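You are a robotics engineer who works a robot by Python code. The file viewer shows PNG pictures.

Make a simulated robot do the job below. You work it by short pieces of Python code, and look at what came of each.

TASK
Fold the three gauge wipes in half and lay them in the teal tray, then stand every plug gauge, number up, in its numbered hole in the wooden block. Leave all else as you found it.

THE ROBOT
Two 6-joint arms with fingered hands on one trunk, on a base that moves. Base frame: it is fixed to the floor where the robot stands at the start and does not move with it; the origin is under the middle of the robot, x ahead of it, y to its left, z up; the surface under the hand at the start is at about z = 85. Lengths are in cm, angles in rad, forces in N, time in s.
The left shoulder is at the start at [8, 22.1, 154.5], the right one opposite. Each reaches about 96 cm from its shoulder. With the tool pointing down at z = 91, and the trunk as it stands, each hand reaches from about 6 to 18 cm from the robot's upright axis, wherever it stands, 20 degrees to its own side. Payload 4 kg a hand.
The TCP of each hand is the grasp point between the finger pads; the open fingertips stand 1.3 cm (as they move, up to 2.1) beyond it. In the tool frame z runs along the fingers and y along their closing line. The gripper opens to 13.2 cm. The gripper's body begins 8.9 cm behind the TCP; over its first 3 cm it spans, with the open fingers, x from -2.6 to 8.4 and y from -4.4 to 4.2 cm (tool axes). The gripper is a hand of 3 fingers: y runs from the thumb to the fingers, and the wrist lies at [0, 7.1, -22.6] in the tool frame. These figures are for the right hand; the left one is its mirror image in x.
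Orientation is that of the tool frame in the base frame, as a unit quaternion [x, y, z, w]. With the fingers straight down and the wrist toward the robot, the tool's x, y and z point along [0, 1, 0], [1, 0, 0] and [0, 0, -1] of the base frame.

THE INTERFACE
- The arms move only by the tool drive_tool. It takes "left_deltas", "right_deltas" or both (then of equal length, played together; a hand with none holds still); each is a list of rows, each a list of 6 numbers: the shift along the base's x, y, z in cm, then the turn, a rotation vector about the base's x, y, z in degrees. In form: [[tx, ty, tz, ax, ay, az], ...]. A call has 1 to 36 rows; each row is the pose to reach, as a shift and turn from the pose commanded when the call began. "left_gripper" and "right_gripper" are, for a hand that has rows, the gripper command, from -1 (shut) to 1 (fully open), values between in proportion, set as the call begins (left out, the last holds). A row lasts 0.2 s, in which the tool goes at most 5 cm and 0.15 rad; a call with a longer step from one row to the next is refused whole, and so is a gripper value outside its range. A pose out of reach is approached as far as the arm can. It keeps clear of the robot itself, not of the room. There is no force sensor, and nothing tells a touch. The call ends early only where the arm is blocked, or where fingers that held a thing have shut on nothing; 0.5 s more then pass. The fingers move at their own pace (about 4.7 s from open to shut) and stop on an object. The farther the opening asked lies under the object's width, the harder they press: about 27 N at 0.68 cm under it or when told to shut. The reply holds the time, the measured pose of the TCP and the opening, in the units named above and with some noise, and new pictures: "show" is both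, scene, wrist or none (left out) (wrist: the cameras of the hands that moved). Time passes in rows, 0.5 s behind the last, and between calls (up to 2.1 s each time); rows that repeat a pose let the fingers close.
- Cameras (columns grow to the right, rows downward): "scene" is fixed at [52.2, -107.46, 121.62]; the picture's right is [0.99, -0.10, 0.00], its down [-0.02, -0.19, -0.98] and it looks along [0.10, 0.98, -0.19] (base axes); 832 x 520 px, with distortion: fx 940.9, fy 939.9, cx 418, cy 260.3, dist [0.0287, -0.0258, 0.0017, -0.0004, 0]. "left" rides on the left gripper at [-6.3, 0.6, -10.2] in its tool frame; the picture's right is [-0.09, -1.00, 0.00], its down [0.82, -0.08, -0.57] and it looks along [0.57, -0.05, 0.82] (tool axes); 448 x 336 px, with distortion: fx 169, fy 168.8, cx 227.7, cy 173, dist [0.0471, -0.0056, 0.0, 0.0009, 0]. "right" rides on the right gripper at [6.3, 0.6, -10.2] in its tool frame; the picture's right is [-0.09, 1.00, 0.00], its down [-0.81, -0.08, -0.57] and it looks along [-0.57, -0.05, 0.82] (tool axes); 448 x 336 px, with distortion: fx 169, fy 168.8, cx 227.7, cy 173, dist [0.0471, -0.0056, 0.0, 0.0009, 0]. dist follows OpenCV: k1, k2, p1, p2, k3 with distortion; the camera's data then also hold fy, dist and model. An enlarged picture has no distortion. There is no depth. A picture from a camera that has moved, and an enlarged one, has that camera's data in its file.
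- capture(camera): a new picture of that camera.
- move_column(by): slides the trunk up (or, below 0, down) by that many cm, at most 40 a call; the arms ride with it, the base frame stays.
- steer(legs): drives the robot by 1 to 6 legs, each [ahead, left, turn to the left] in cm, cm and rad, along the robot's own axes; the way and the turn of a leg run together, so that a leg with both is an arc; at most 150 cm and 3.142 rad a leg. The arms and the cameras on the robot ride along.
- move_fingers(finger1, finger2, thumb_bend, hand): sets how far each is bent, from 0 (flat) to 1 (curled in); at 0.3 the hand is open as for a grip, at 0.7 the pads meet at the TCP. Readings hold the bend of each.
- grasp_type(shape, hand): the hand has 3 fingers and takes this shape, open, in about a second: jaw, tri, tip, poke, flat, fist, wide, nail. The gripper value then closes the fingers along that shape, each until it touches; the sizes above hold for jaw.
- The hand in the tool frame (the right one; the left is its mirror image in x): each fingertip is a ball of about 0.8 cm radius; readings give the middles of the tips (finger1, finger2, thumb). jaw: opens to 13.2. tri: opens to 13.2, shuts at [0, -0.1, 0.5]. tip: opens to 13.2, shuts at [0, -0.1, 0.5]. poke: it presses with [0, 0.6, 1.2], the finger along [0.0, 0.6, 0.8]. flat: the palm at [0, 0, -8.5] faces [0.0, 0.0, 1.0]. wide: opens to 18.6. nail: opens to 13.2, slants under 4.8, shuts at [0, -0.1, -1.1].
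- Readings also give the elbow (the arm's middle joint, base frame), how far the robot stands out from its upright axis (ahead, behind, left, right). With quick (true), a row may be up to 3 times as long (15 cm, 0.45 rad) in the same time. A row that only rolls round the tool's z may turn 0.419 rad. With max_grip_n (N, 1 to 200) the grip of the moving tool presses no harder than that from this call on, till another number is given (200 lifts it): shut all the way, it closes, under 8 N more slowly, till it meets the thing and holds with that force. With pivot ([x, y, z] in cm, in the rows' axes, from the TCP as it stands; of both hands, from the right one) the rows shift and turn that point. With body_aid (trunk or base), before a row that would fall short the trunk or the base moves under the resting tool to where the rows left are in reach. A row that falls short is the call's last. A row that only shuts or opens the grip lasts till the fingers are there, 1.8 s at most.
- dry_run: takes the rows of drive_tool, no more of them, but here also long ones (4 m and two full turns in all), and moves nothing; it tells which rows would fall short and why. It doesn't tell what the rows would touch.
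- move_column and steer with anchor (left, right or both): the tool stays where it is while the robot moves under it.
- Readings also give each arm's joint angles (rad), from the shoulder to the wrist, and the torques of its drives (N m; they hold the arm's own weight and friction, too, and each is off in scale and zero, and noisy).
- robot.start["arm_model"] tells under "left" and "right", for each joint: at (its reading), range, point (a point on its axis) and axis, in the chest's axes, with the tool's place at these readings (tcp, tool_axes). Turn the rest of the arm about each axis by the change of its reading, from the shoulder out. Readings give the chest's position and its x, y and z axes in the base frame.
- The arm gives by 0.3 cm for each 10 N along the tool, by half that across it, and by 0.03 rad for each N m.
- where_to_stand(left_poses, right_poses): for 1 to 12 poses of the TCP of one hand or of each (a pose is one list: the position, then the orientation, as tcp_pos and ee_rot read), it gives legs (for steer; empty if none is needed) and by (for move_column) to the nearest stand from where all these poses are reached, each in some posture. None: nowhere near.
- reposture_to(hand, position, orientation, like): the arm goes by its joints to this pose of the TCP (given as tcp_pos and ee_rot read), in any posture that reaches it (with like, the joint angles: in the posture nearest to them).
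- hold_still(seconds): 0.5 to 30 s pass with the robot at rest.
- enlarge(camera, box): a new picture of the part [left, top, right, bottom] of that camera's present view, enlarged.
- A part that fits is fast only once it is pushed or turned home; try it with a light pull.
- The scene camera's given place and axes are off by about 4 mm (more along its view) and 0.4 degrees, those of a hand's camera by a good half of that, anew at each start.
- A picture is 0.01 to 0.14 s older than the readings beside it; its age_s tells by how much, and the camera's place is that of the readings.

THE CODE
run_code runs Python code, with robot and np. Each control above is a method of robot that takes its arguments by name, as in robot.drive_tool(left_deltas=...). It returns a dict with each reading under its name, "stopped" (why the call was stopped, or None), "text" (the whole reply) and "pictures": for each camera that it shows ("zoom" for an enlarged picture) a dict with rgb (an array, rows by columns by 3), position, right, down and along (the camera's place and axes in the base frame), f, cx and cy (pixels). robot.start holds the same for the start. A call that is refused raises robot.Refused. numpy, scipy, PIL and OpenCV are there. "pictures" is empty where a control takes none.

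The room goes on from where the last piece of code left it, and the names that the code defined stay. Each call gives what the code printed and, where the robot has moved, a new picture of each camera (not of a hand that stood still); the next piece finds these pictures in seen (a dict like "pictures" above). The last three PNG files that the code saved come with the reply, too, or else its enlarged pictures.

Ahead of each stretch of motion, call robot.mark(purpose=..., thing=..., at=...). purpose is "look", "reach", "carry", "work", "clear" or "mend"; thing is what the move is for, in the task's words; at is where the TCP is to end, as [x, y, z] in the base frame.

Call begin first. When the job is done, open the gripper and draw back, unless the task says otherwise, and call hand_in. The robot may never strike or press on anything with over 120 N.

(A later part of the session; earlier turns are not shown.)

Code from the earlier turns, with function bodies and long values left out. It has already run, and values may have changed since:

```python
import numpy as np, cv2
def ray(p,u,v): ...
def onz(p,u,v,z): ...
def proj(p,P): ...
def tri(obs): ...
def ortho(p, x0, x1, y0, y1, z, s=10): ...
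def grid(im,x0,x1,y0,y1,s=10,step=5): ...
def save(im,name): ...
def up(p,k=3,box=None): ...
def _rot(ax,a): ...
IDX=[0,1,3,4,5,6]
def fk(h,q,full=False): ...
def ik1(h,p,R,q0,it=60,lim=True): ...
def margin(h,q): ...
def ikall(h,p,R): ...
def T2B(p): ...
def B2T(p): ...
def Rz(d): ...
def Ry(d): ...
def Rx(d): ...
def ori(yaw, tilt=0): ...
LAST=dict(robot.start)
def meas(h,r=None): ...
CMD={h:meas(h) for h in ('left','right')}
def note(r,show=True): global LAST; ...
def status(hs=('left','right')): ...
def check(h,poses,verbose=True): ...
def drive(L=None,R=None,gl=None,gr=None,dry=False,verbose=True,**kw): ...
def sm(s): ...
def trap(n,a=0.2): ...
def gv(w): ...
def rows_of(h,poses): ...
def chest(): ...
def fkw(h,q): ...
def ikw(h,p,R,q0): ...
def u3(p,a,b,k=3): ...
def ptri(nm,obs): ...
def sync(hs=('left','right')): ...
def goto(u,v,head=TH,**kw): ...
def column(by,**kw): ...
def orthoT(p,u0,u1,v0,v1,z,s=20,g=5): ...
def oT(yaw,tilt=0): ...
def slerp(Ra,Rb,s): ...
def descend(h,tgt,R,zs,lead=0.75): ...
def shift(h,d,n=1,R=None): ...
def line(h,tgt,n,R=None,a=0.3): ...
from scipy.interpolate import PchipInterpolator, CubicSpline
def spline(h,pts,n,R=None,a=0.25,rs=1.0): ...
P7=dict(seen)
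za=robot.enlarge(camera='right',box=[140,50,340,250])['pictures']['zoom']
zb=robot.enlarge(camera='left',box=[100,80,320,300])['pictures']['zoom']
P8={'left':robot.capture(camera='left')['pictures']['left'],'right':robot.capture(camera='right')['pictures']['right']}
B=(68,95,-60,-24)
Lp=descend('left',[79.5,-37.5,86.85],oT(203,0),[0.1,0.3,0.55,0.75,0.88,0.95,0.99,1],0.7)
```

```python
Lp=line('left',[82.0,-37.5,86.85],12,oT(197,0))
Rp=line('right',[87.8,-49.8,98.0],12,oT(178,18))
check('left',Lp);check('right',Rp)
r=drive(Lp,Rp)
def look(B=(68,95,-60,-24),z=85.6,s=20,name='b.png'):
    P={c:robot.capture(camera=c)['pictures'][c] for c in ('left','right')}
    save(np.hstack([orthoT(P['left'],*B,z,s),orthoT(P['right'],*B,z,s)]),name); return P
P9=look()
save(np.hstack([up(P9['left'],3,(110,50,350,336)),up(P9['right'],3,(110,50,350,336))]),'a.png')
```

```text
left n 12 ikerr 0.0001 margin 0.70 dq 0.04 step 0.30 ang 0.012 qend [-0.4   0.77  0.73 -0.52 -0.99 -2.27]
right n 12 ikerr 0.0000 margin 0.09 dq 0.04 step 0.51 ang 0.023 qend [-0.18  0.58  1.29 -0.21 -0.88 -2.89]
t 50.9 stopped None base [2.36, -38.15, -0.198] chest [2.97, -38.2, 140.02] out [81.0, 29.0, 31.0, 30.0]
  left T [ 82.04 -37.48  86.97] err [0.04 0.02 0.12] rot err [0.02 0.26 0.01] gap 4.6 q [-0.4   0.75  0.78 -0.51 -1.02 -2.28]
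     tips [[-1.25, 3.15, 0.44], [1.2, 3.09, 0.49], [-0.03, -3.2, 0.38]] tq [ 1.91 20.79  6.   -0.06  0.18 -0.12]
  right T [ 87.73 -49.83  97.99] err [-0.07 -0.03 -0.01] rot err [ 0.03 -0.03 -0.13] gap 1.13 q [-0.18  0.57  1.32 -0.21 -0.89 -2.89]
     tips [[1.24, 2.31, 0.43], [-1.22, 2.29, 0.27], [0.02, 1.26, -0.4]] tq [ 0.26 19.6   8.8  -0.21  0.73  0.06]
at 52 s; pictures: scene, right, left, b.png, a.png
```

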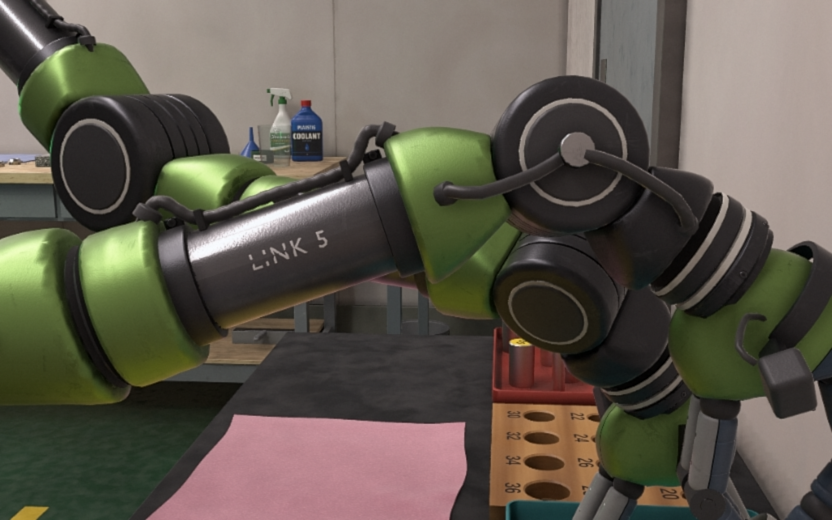

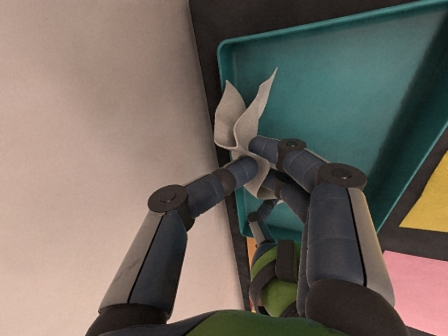

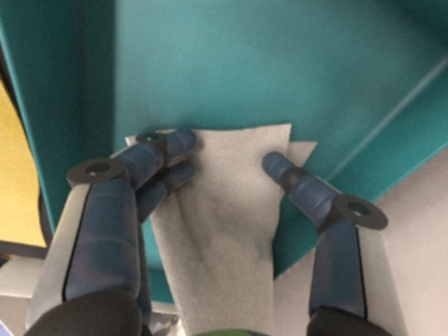

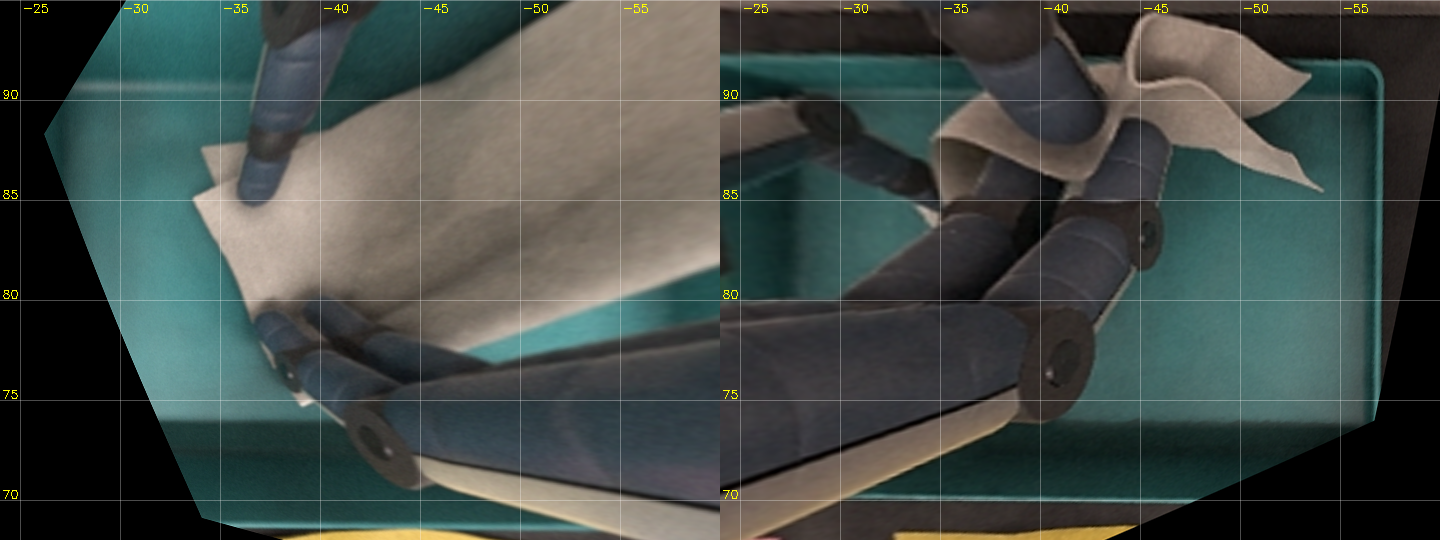

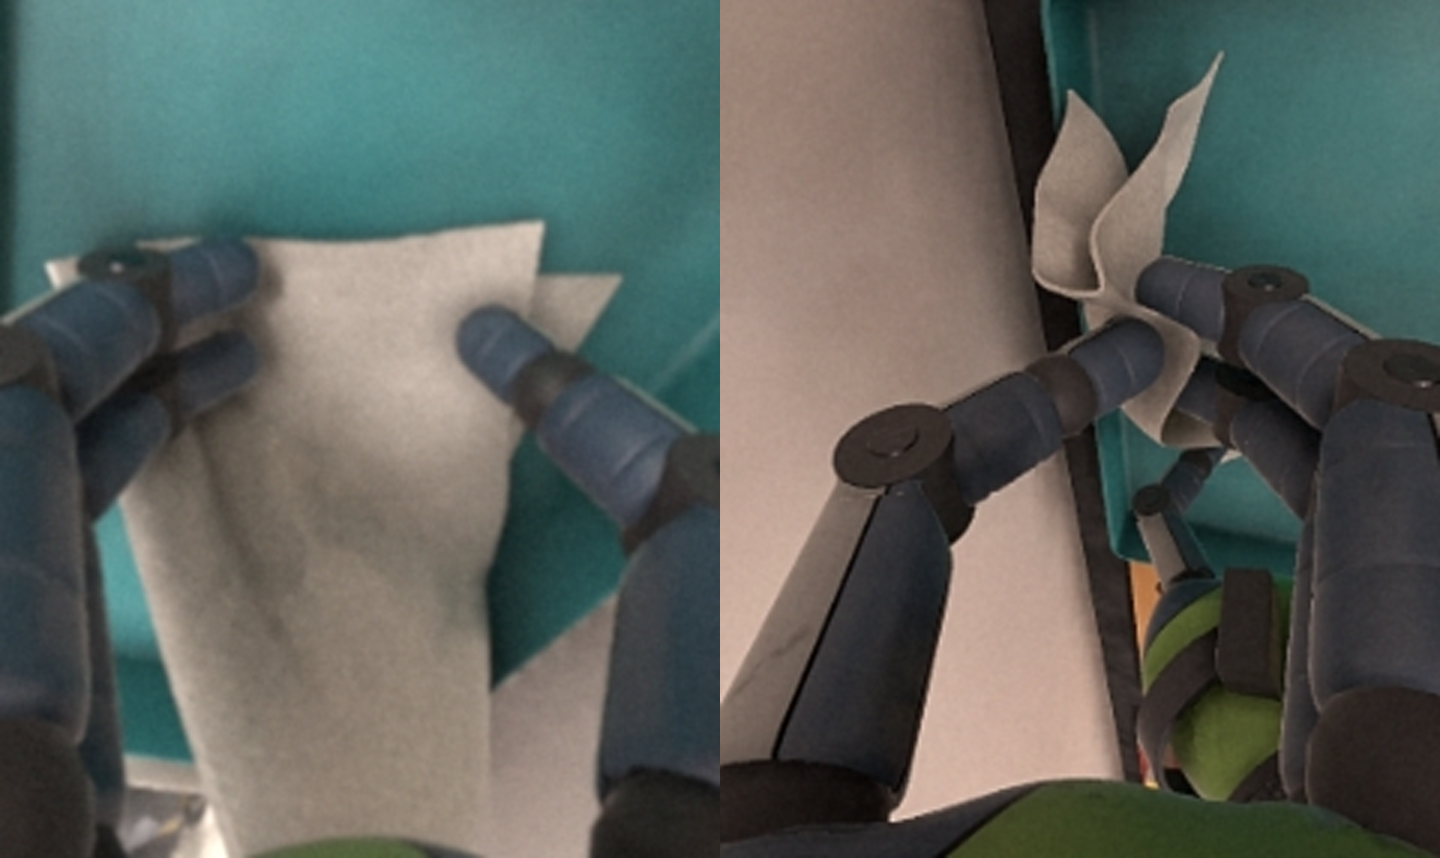

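```python
Lp=line('left',[82.0,-36.8,86.85],9,oT(192,0))
Rp=line('right',[86.3,-50.5,98.0],9,oT(178,42))
check('left',Lp);check('right',Rp)
r=drive(Lp,Rp)
P9=look()
save(np.hstack([up(P9['left'],3,(110,50,350,336)),up(P9['right'],3,(150,20,390,306))]),'a.png')
```

```text
left n 9 ikerr 0.0001 margin 0.61 dq 0.05 step 0.11 ang 0.014 qend [-0.38  0.73  0.79 -0.45 -0.97 -2.39]
right n 9 ikerr 0.0001 margin 0.14 dq 0.08 step 0.26 ang 0.066 qend [-0.19  0.32  1.49 -0.5  -0.43 -2.63]
t 54.0 stopped None base [2.36, -38.15, -0.198] chest [2.93, -38.2, 140.01] out [80.0, 29.0, 31.0, 30.0]
  left T [ 82.04 -36.9   86.93] err [ 0.04 -0.1   0.08] rot err [0.16 0.03 0.15] gap 4.71 q [-0.38  0.72  0.83 -0.45 -0.99 -2.4 ]
     tips [[-1.18, 2.99, 0.45], [1.2, 3.09, 0.49], [-0.02, -3.21, 0.29]] tq [ 1.82 19.07  5.84 -0.46  0.01 -0.17]
  right T [ 86.3  -50.5   98.03] err [-0.    0.    0.03] rot err [ 0.07  0.03 -0.17] gap 1.1 q [-0.19  0.3   1.52 -0.49 -0.44 -2.63]
     tips [[1.24, 2.31, 0.43], [-1.22, 2.29, 0.27], [0.02, 1.26, -0.4]] tq [-0.27 14.14  9.02 -0.37  0.9   0.06]
at 55 s; pictures: scene, right, left, b.png, a.png
```

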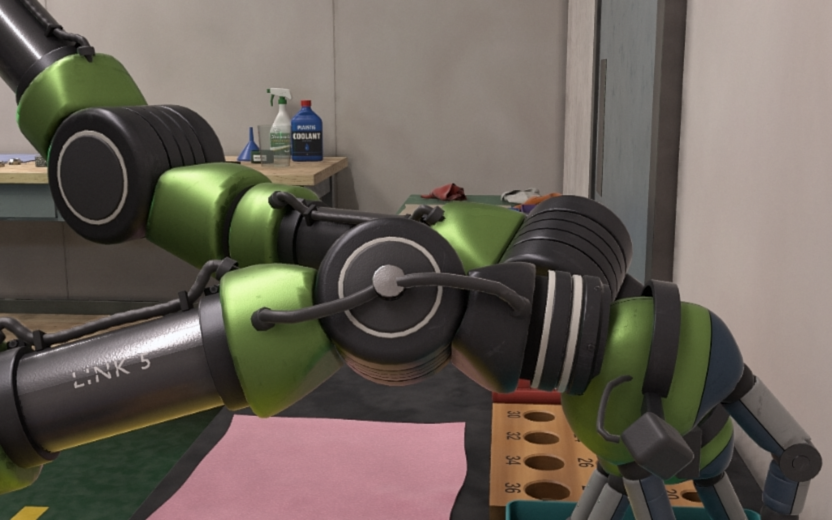

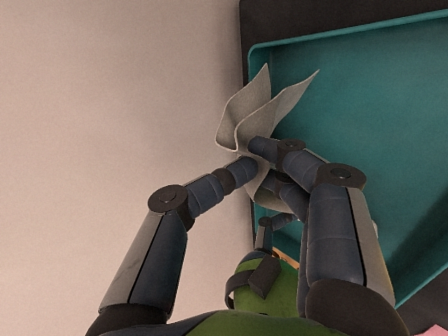

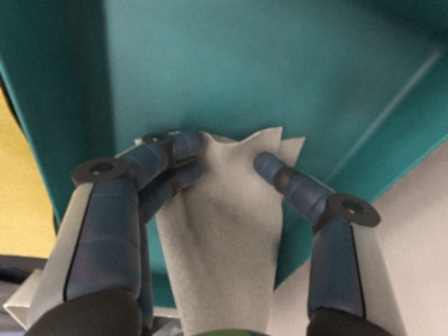

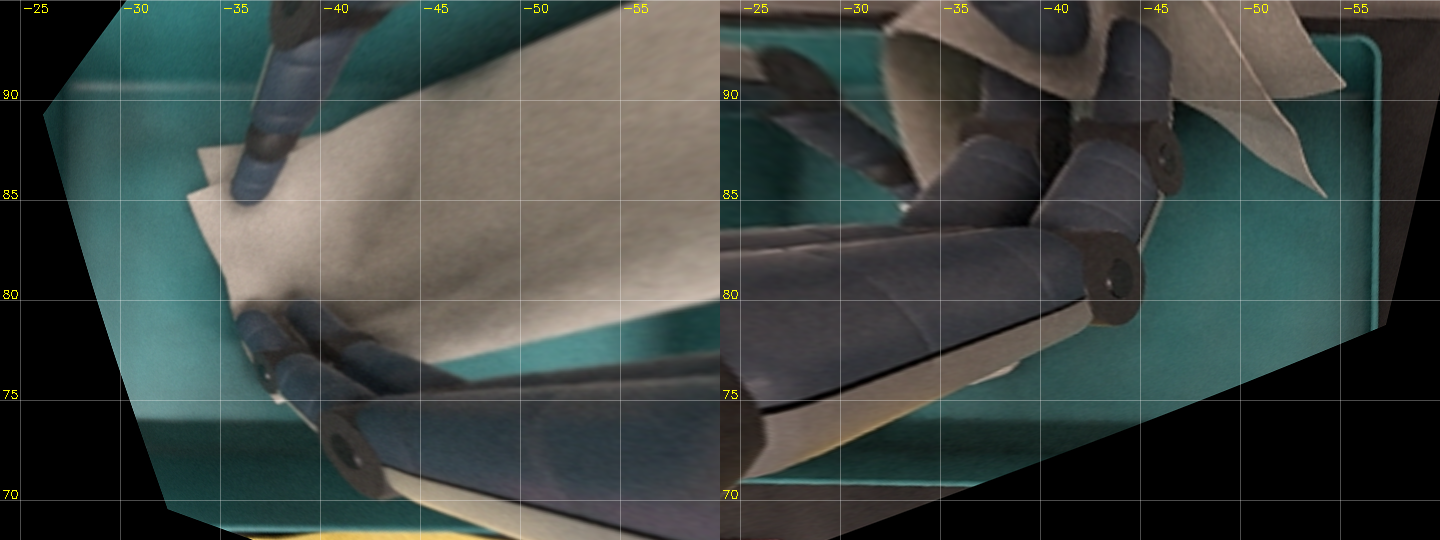

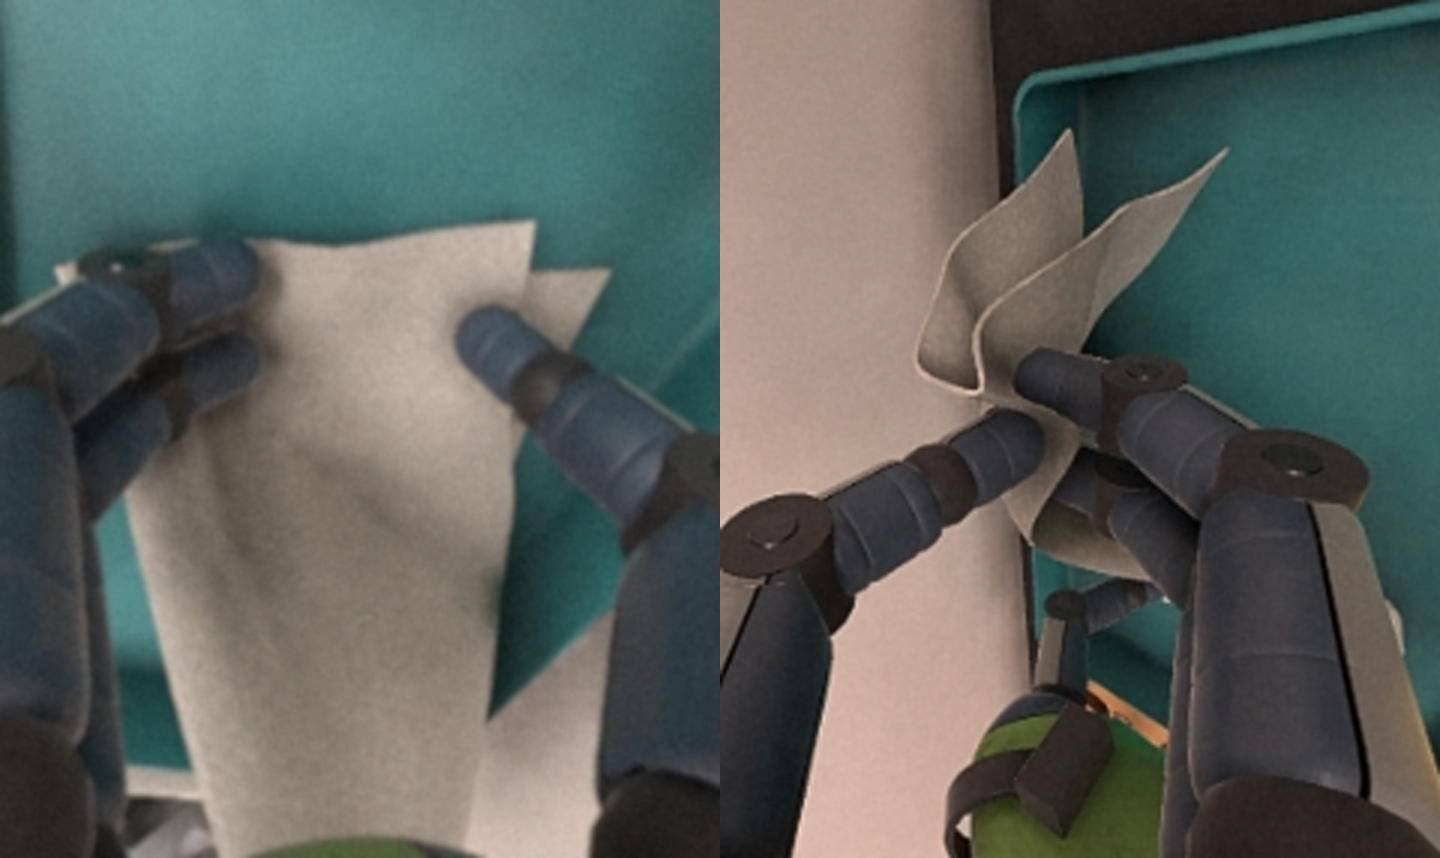

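```python
PIN=np.array([0,1.8,0])
def pinch_path(h,pts,n,R,a=0.25,pin=PIN):
    p0,Ra=CMD[h]; P=np.array([B2T(p0+Ra@pin)]+[np.array(p,float) for p in pts])
    d=np.r_[0,np.cumsum(np.maximum(1e-3,np.linalg.norm(np.diff(P,axis=0),axis=1)))]; d/=d[-1]
    f=PchipInterpolator(d,P,axis=0); out=[]
    for s in trap(n,a):
        Rr=slerp(Ra,R,s); out.append((T2B(f(min(s,1)))-Rr@pin,Rr))
    return out
Rp=pinch_path('right',[[82,-50.5,95.8],[79.3,-50.5,93.8]],10,oT(178,25))
Lp=line('left',[81.8,-34.2,86.85],10,oT(184,0))
check('left',Lp);check('right',Rp)
r=drive(Lp,Rp)
P9=look()
save(np.hstack([up(P9['left'],3,(110,50,350,336)),up(P9['right'],3,(110,20,350,306))]),'a.png')
```

```text
left n 10 ikerr 0.0001 margin 0.36 dq 0.04 step 0.37 ang 0.020 qend [-0.32  0.67  0.91 -0.31 -0.95 -2.64]
right n 10 ikerr 0.0000 margin 0.16 dq 0.05 step 0.89 ang 0.039 qend [-0.19  0.3   1.58 -0.27 -0.77 -2.84]
t 57.3 stopped None base [2.36, -38.15, -0.198] chest [2.92, -38.19, 140.02] out [79.0, 29.0, 31.0, 31.0]
  left T [ 81.78 -34.22  86.98] err [-0.02 -0.02  0.13] rot err [ 0.2  -0.3  -0.04] gap 3.52 q [-0.33  0.64  0.96 -0.32 -0.97 -2.64]
     tips [[-1.14, 2.4, 0.56], [1.14, 2.5, 0.46], [0.04, -2.57, 0.37]] tq [ 1.34 18.15  5.97 -0.05 -0.11 -0.2 ]
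  right T [ 80.93 -50.54  94.6 ] err [-0.    0.02  0.04] rot err [-0.19 -0.08 -0.  ] gap 1.1 q [-0.2   0.29  1.6  -0.28 -0.78 -2.84]
     tips [[1.24, 2.31, 0.43], [-1.22, 2.29, 0.27], [0.02, 1.26, -0.4]] tq [-0.28 15.25  9.1  -0.25  0.71  0.02]
at 57 s; pictures: scene, right, left, b.png, a.png
```

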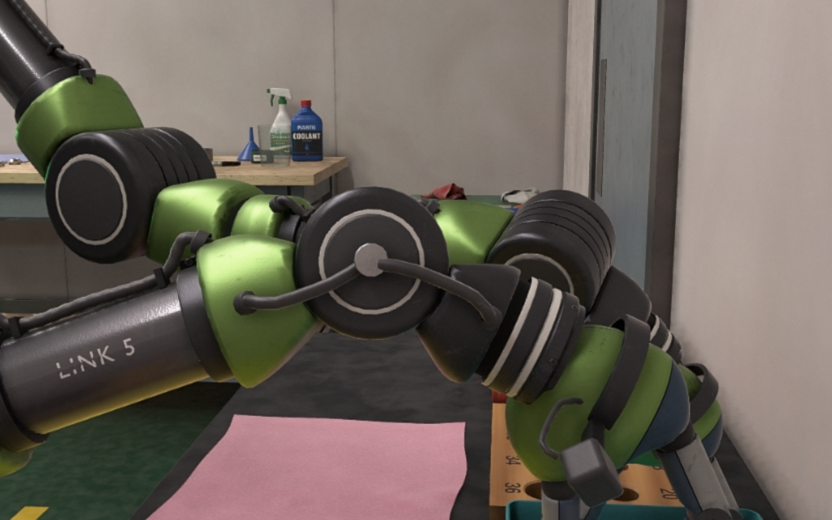

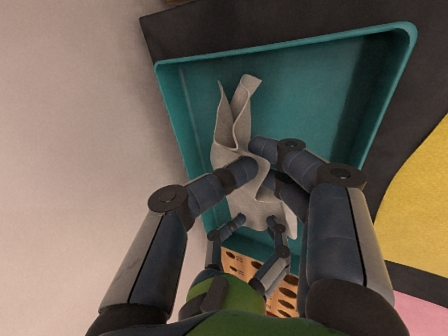

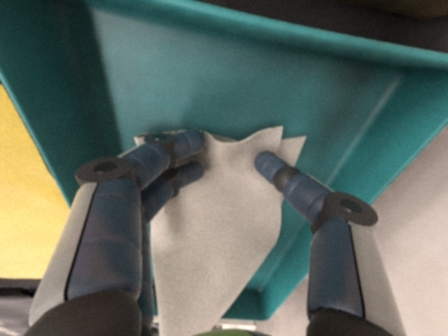

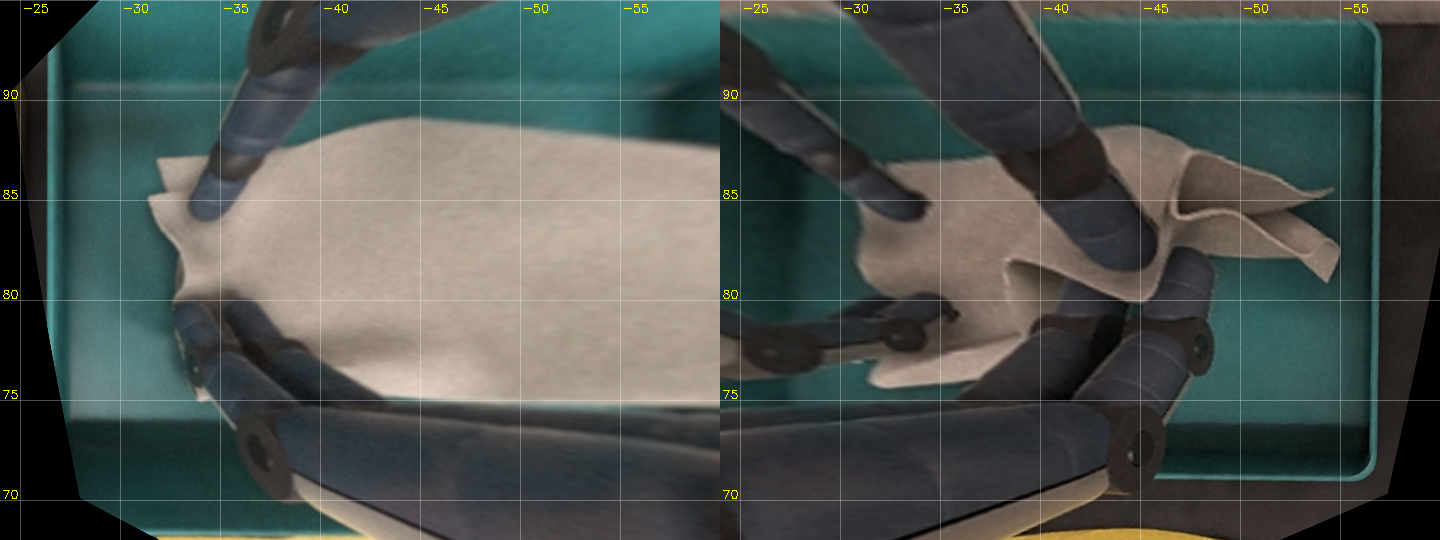

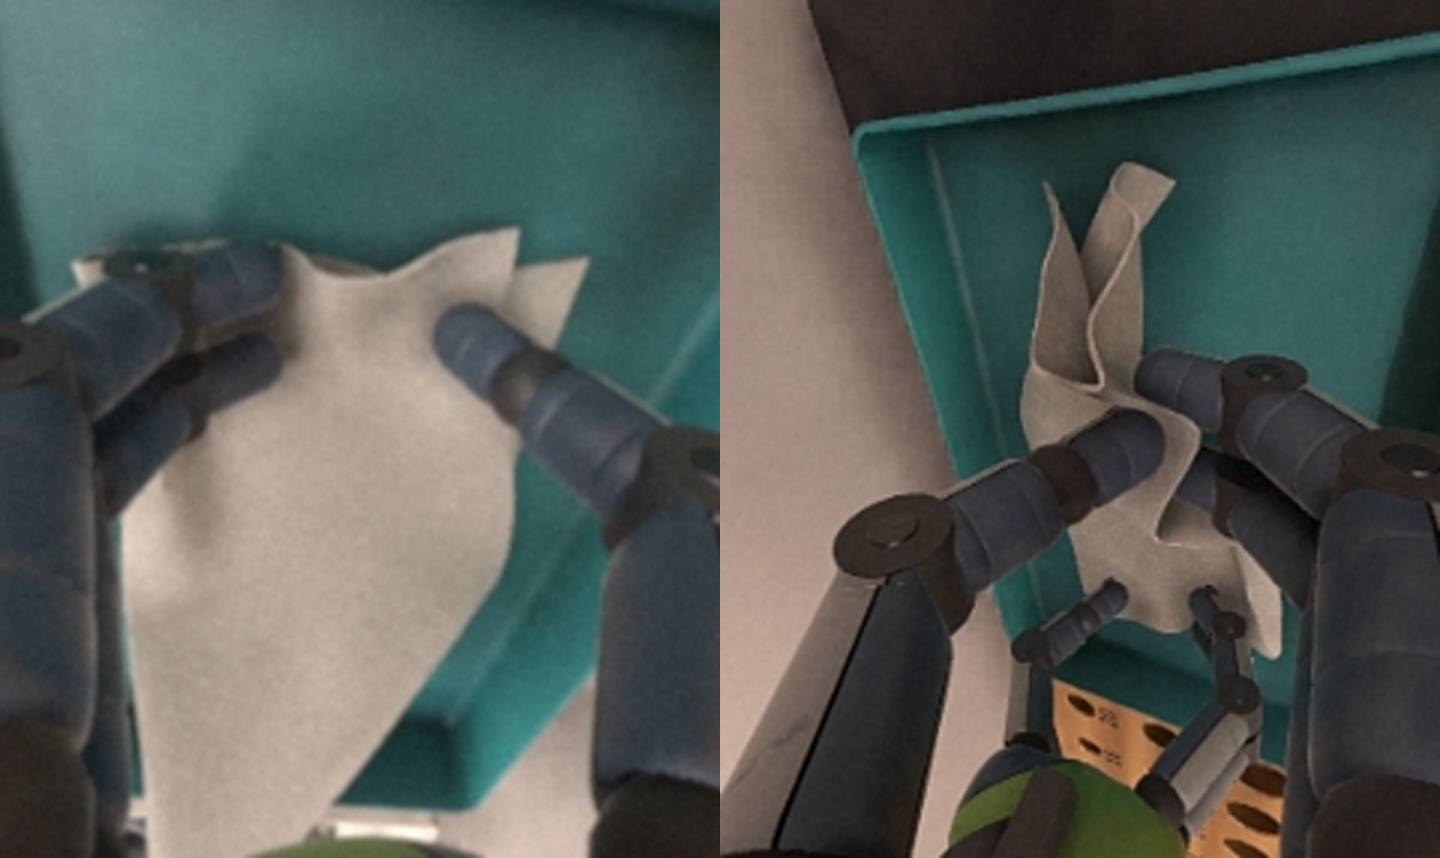

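```python
Lp=line('left',[84.0,-32.4,86.85],7,oT(180,0))
Rp=pinch_path('right',[[81.0,-50.5,93.3]],7,oT(178,14))
check('left',Lp);check('right',Rp)
r=drive(Lp,Rp)
Lp=spline('left',[[83.5,-32.8,89.0],[80.0,-34.6,90.3]],7,oT(180,0),0.3)
r=drive(Lp,None,gl=gv(3.8))
P9=look()
save(np.hstack([up(P9['left'],3,(110,50,350,336)),up(P9['right'],3,(110,20,350,306))]),'a.png')
```

```text
left n 7 ikerr 0.0000 margin 0.24 dq 0.06 step 0.58 ang 0.014 qend [-0.28  0.73  0.8  -0.24 -0.87 -2.76]
right n 7 ikerr 0.0001 margin 0.10 dq 0.04 step 0.38 ang 0.036 qend [-0.17  0.46  1.39 -0.19 -0.93 -2.9 ]
t 59.2 stopped None base [2.36, -38.15, -0.198] chest [2.92, -38.17, 140.02] out [81.0, 29.0, 31.0, 30.0]
  left T [ 83.96 -32.45  86.98] err [-0.04 -0.05  0.13] rot err [-0.02  0.16  0.05] gap 3.45 q [-0.28  0.7   0.86 -0.24 -0.9  -2.77]
     tips [[-1.14, 2.4, 0.56], [1.14, 2.5, 0.46], [0.04, -2.57, 0.37]] tq [ 2.29 20.42  6.32 -0.15  0.25 -0.26]
  right T [ 82.68 -50.61  93.75] err [-0.06 -0.05  0.01] rot err [-0.05 -0.02 -0.09] gap 1.1 q [-0.17  0.44  1.43 -0.2  -0.94 -2.9 ]
     tips [[1.24, 2.31, 0.43], [-1.22, 2.29, 0.27], [0.02, 1.26, -0.4]] tq [ 0.08 17.    8.19 -0.15  0.6  -0.03]
t 61.0 stopped None base [2.36, -38.15, -0.198] chest [2.99, -38.18, 140.01] out [77.0, 29.0, 31.0, 30.0]
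  left T [ 79.98 -34.59  90.34] err [-0.02  0.01  0.04] rot err [-0.02  0.16  0.05] gap 3.82 q [-0.34  0.58  1.16 -0.25 -1.09 -2.76]
     tips [[-1.26, 2.7, 0.49], [1.28, 2.68, 0.48], [-0.01, -2.82, 0.37]] tq [ 0.98 20.62  7.63 -0.07  0.23 -0.08]
at 61 s; pictures: scene, right, left, b.png, a.png
```

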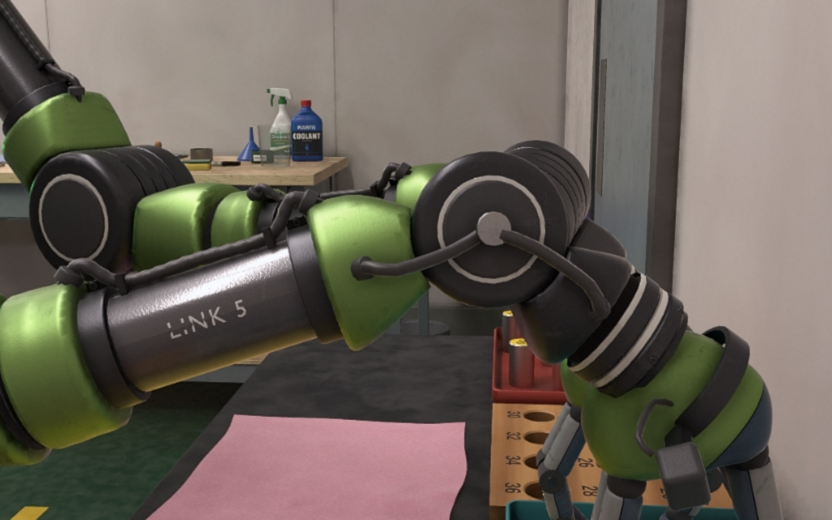

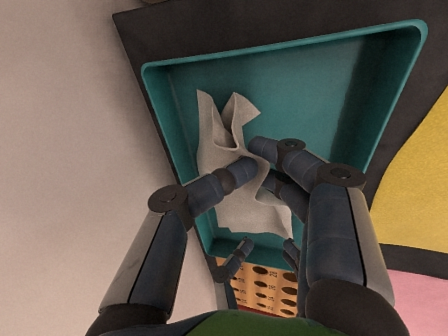

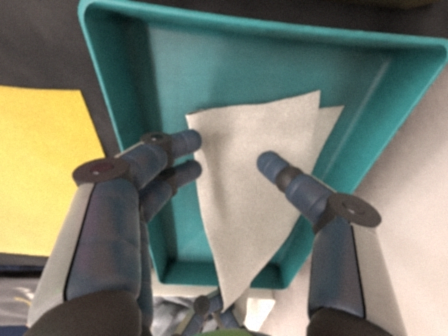

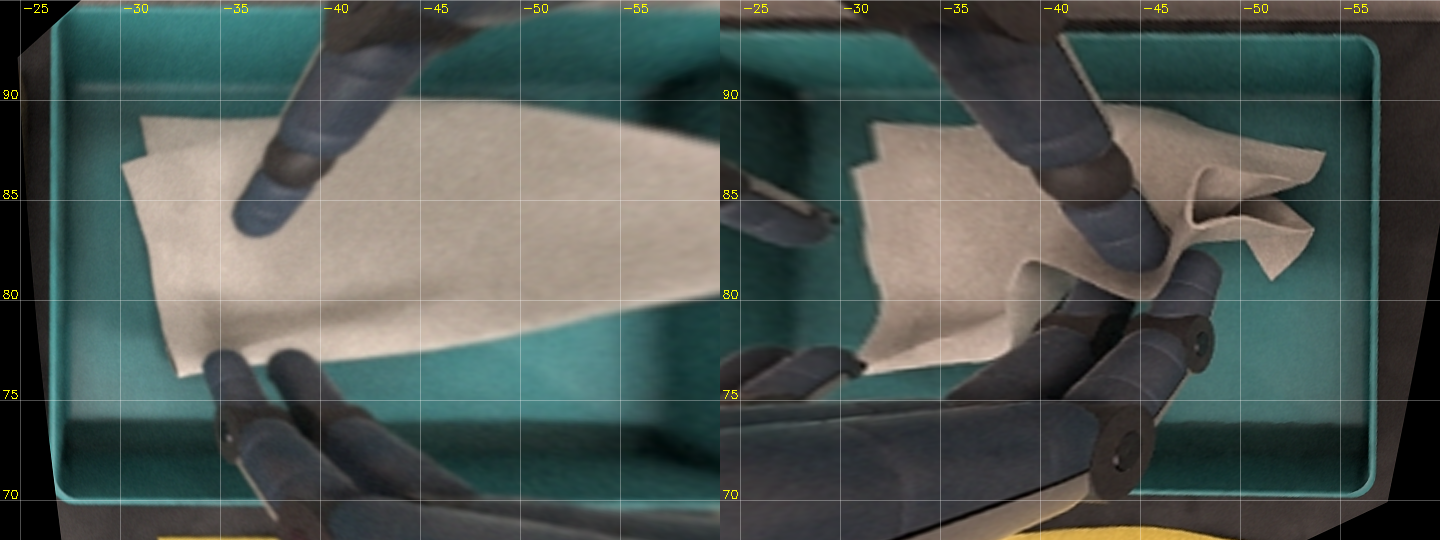

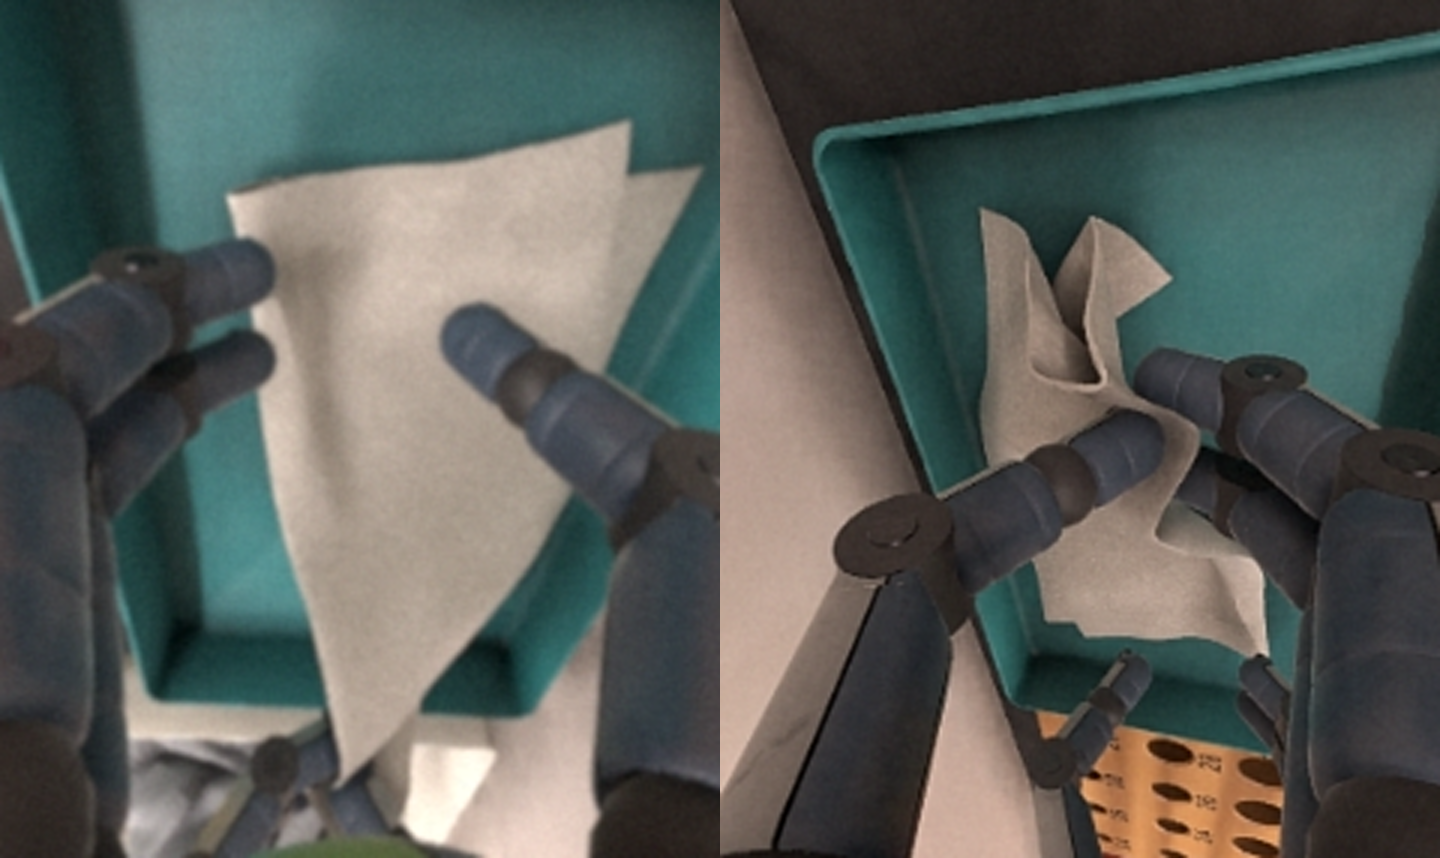

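```python
Lp=descend('left',[78.7,-35.9,86.8],oT(180,0),[0.15,0.45,0.75,0.92,1,1],0.5)
r=drive(Lp,None)
Pa=robot.capture(camera='left')['pictures']['left']
r=drive([CMD['left']]*8,None,gl=-1)
print(r['left_bend'])
P9=look()
save(np.hstack([up(Pa,3,(130,70,330,290)),up(P9['left'],3,(130,70,330,290))]),'a.png')
```

```text
t 62.3 stopped None base [2.36, -38.15, -0.198] chest [2.96, -38.18, 140.02] out [77.0, 29.0, 31.0, 30.0]
  left T [ 78.66 -35.89  86.91] err [-0.04  0.01  0.11] rot err [-0.02  0.16  0.05] gap 3.82 q [-0.36  0.56  1.11 -0.28 -1.02 -2.7 ]
     tips [[-1.26, 2.7, 0.49], [1.28, 2.68, 0.48], [-0.01, -2.82, 0.37]] tq [ 1.26 19.27  6.55 -0.1   0.38 -0.04]
t 66.0 stopped None base [2.36, -38.15, -0.198] chest [2.93, -38.18, 140.02] out [77.0, 29.0, 31.0, 30.0]
  left T [ 78.66 -35.94  86.97] err [-0.04 -0.04  0.17] rot err [-0.09  0.07  0.05] gap 0.0 q [-0.36  0.56  1.11 -0.28 -1.02 -2.7 ]
     tips [[-1.18, 0.43, 0.55], [1.25, 0.38, 0.45], [-0.06, -0.79, 0.37]] tq [ 1.68 17.97  6.26  0.01  0.07 -0.1 ]
[0.71, 0.71, 0.7]
at 66 s; pictures: scene, left, b.png, a.png
```

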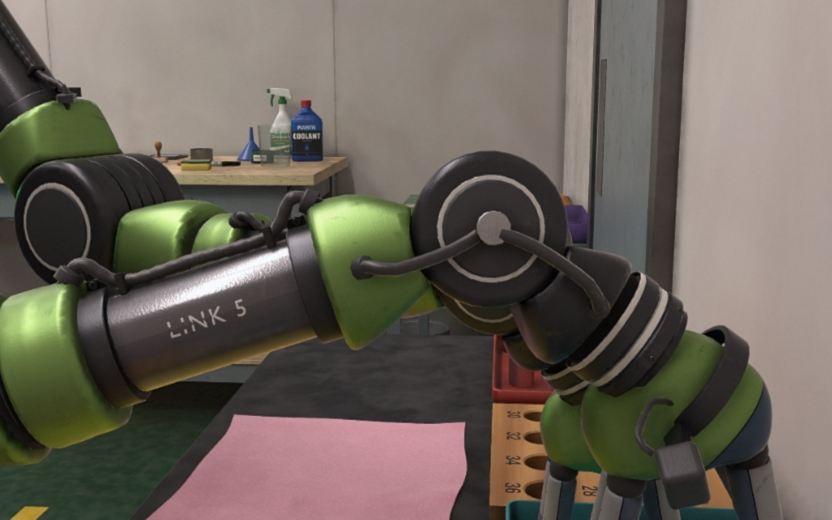

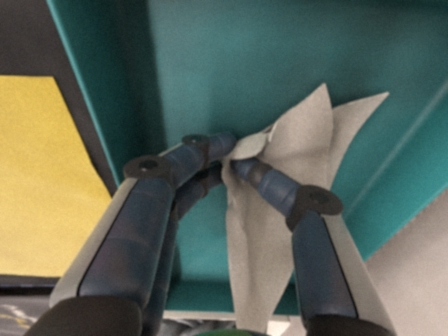

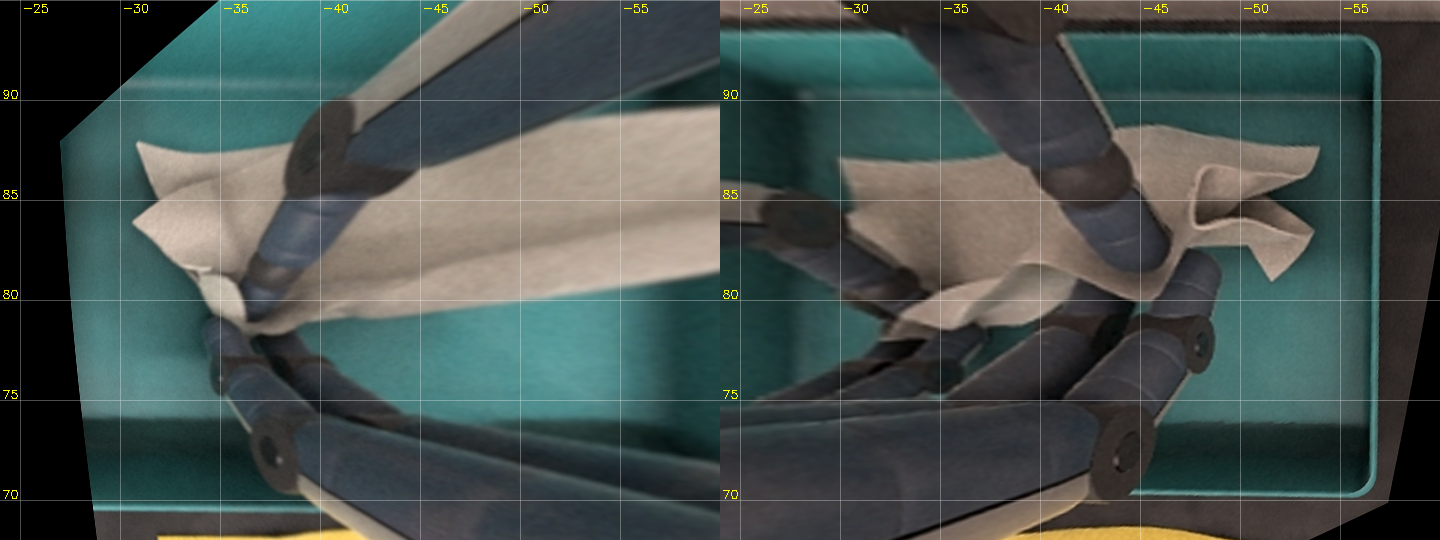

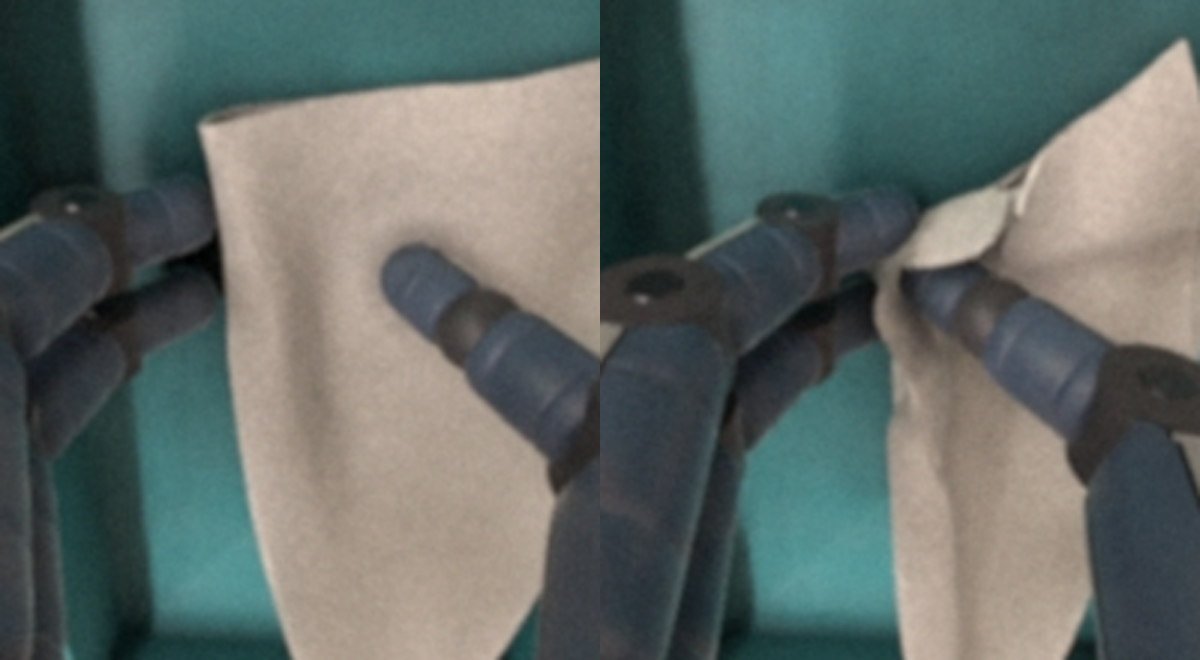

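```python
robot.mark(purpose='mend',thing='white gauge wipe',at=T2B([79,-42,100.5]).tolist())
Lp=spline('left',[[78.7,-34.6,92],[77.5,-34.0,100.3]],14,oT(180,0),0.3)
Rp=pinch_path('right',[[79.5,-50.4,95.5],[77.5,-50.2,100.6]],14,oT(177,3),0.3)
check('left',Lp);check('right',Rp)
r=drive(Lp,Rp)
P9=look()
save(np.hstack([up(P9['left'],3,(110,30,350,316)),up(P9['right'],3,(110,30,350,316))]),'a.png')
```

```text
left n 14 ikerr 0.0001 margin 0.18 dq 0.04 step 1.41 ang 0.000 qend [-0.34  0.58  1.45 -0.22 -1.37 -2.83]
right n 14 ikerr 0.0000 margin 0.06 dq 0.04 step 0.80 ang 0.020 qend [-0.18  0.54  1.52 -0.15 -1.33 -2.94]
t 69.2 stopped None base [2.36, -38.15, -0.198] chest [2.98, -38.18, 140.01] out [74.0, 29.0, 31.0, 30.0]
  left T [ 77.51 -34.03 100.3 ] err [ 0.01 -0.03 -0.  ] rot err [-0.02  0.16 -0.02] gap 0.0 q [-0.34  0.57  1.48 -0.23 -1.39 -2.83]
     tips [[-1.18, 0.43, 0.55], [1.25, 0.38, 0.45], [-0.06, -0.79, 0.37]] tq [ 1.77 20.12  6.55  0.02  0.22 -0.18]
  right T [ 79.27 -50.33 100.73] err [-0.02 -0.03  0.04] rot err [ 0.05 -0.24  0.2 ] gap 1.1 q [-0.18  0.53  1.55 -0.15 -1.34 -2.95]
     tips [[1.24, 2.31, 0.43], [-1.22, 2.29, 0.27], [0.02, 1.26, -0.4]] tq [ 0.57 17.72  7.5  -0.07  0.53  0.04]
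at 69 s; pictures: scene, right, left, b.png, a.png
```

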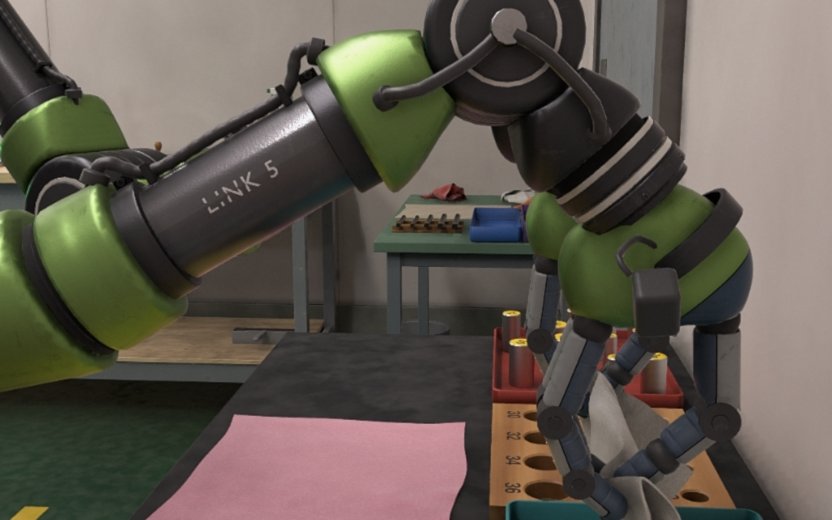

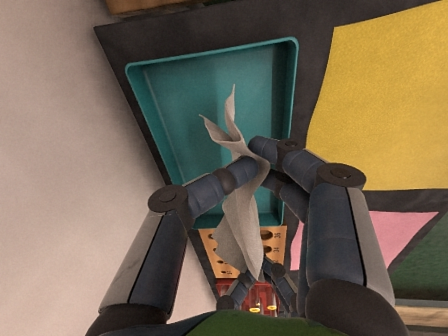

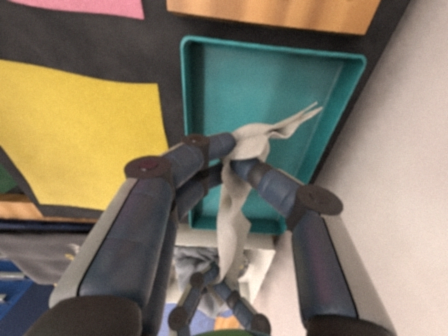

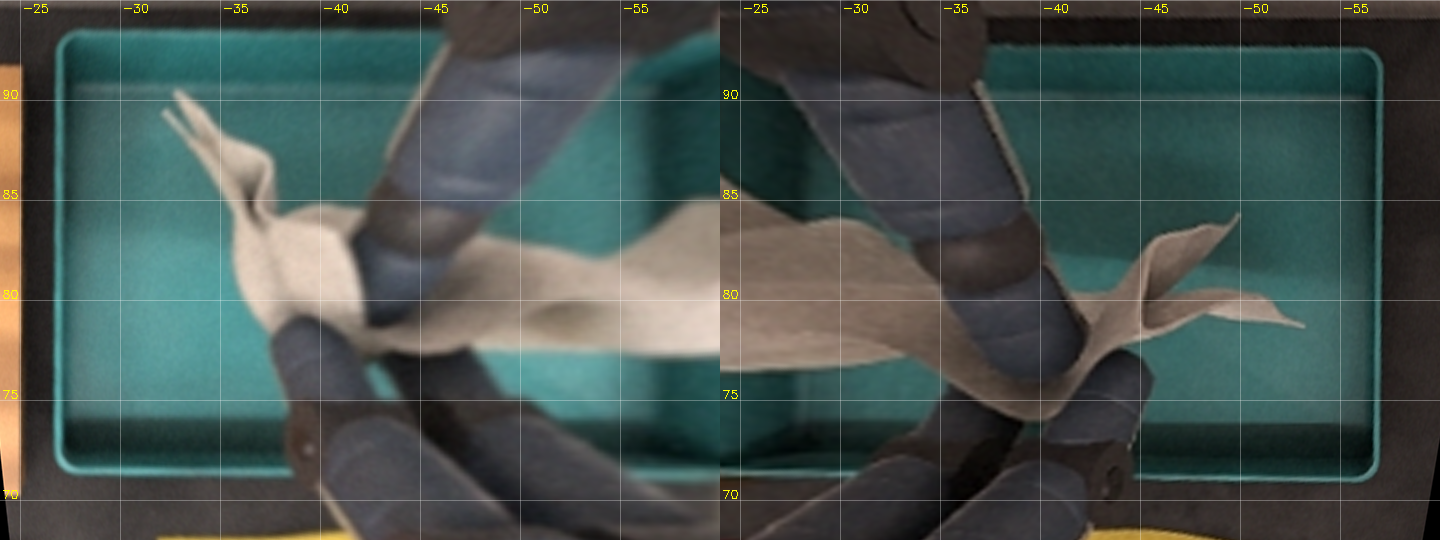

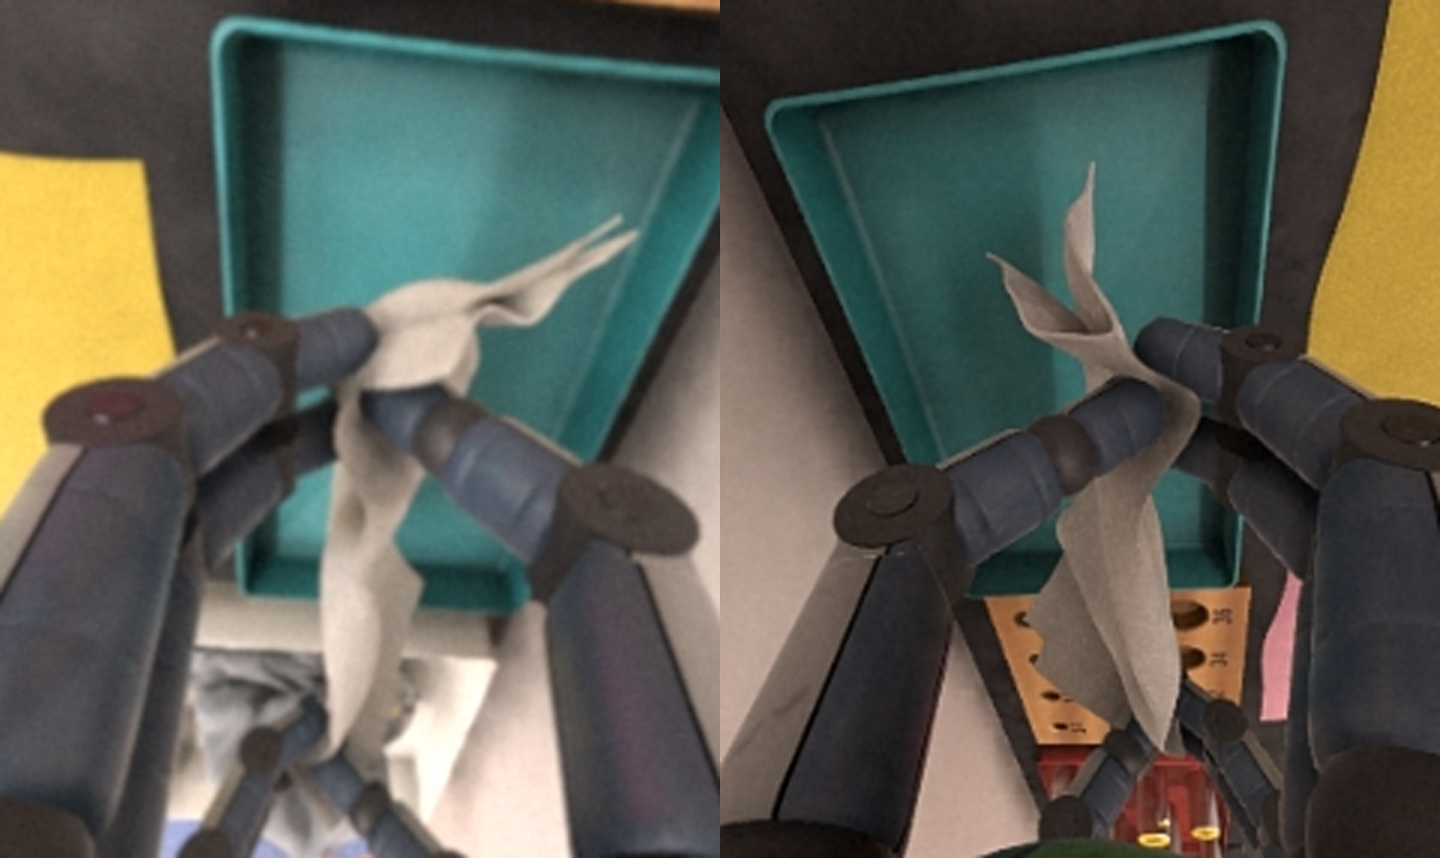

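```python
PL=np.array([0,-0.2,0])
Lp=pinch_path('left',[[70,-34.0,100.0],[66,-34.0,97.2]],12,oT(212,0),0.3,PL)
Rp=pinch_path('right',[[70,-50.2,100.4],[66,-50.2,97.8]],12,oT(163,0),0.3)
check('left',Lp);check('right',Rp)
for h,v,yw in (('left',-34,205),('right',-50.2,165)):
    q,e=ikw(h,T2B([87.3 if h=='right' else 85.5,v,88.3]),oT(yw,0),LAST[h+'_joint angles']); print(h,q[IDX],round(e,4))
r=drive(Lp,Rp)
P9=look((55,82,-60,-24),87)
save(np.hstack([up(P9['left'],3,(110,30,350,316)),up(P9['right'],3,(110,30,350,316))]),'a.png')
```

```text
left n 12 ikerr 0.0001 margin 0.26 dq 0.07 step 1.50 ang 0.066 qend [-0.49  0.35  1.74 -0.6  -1.68 -2.28]
right n 12 ikerr 0.0001 margin 0.10 dq 0.05 step 1.47 ang 0.030 qend [-0.24  0.28  1.86 -0.33 -1.52 -2.7 ]
left [-0.34  0.92  0.48 -0.59 -0.95 -2.12] 0.0001
right [-0.18  0.83  0.65 -0.36 -0.87 -2.56] 0.0
t 72.1 stopped None base [2.36, -38.15, -0.198] chest [2.87, -38.16, 140.02] out [63.0, 29.0, 32.0, 31.0]
  left T [ 65.83 -34.1   97.24] err [-0.    0.01  0.04] rot err [ 0.21 -0.09  0.04] gap 0.0 q [-0.5   0.34  1.76 -0.61 -1.69 -2.28]
     tips [[-1.18, 0.43, 0.55], [1.25, 0.38, 0.45], [-0.06, -0.79, 0.37]] tq [ 1.86 16.    6.47 -0.55  0.05 -0.1 ]
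  right T [ 67.67 -50.72  97.81] err [-0.05  0.01  0.01] rot err [-0.31  0.18  0.11] gap 1.08 q [-0.25  0.27  1.88 -0.34 -1.53 -2.71]
     tips [[1.22, 2.2, 0.4], [-1.22, 2.29, 0.27], [0.02, 1.26, -0.4]] tq [ 0.52 13.82  7.96 -0.39  0.25 -0.04]
at 72 s; pictures: scene, right, left, b.png, a.png
```

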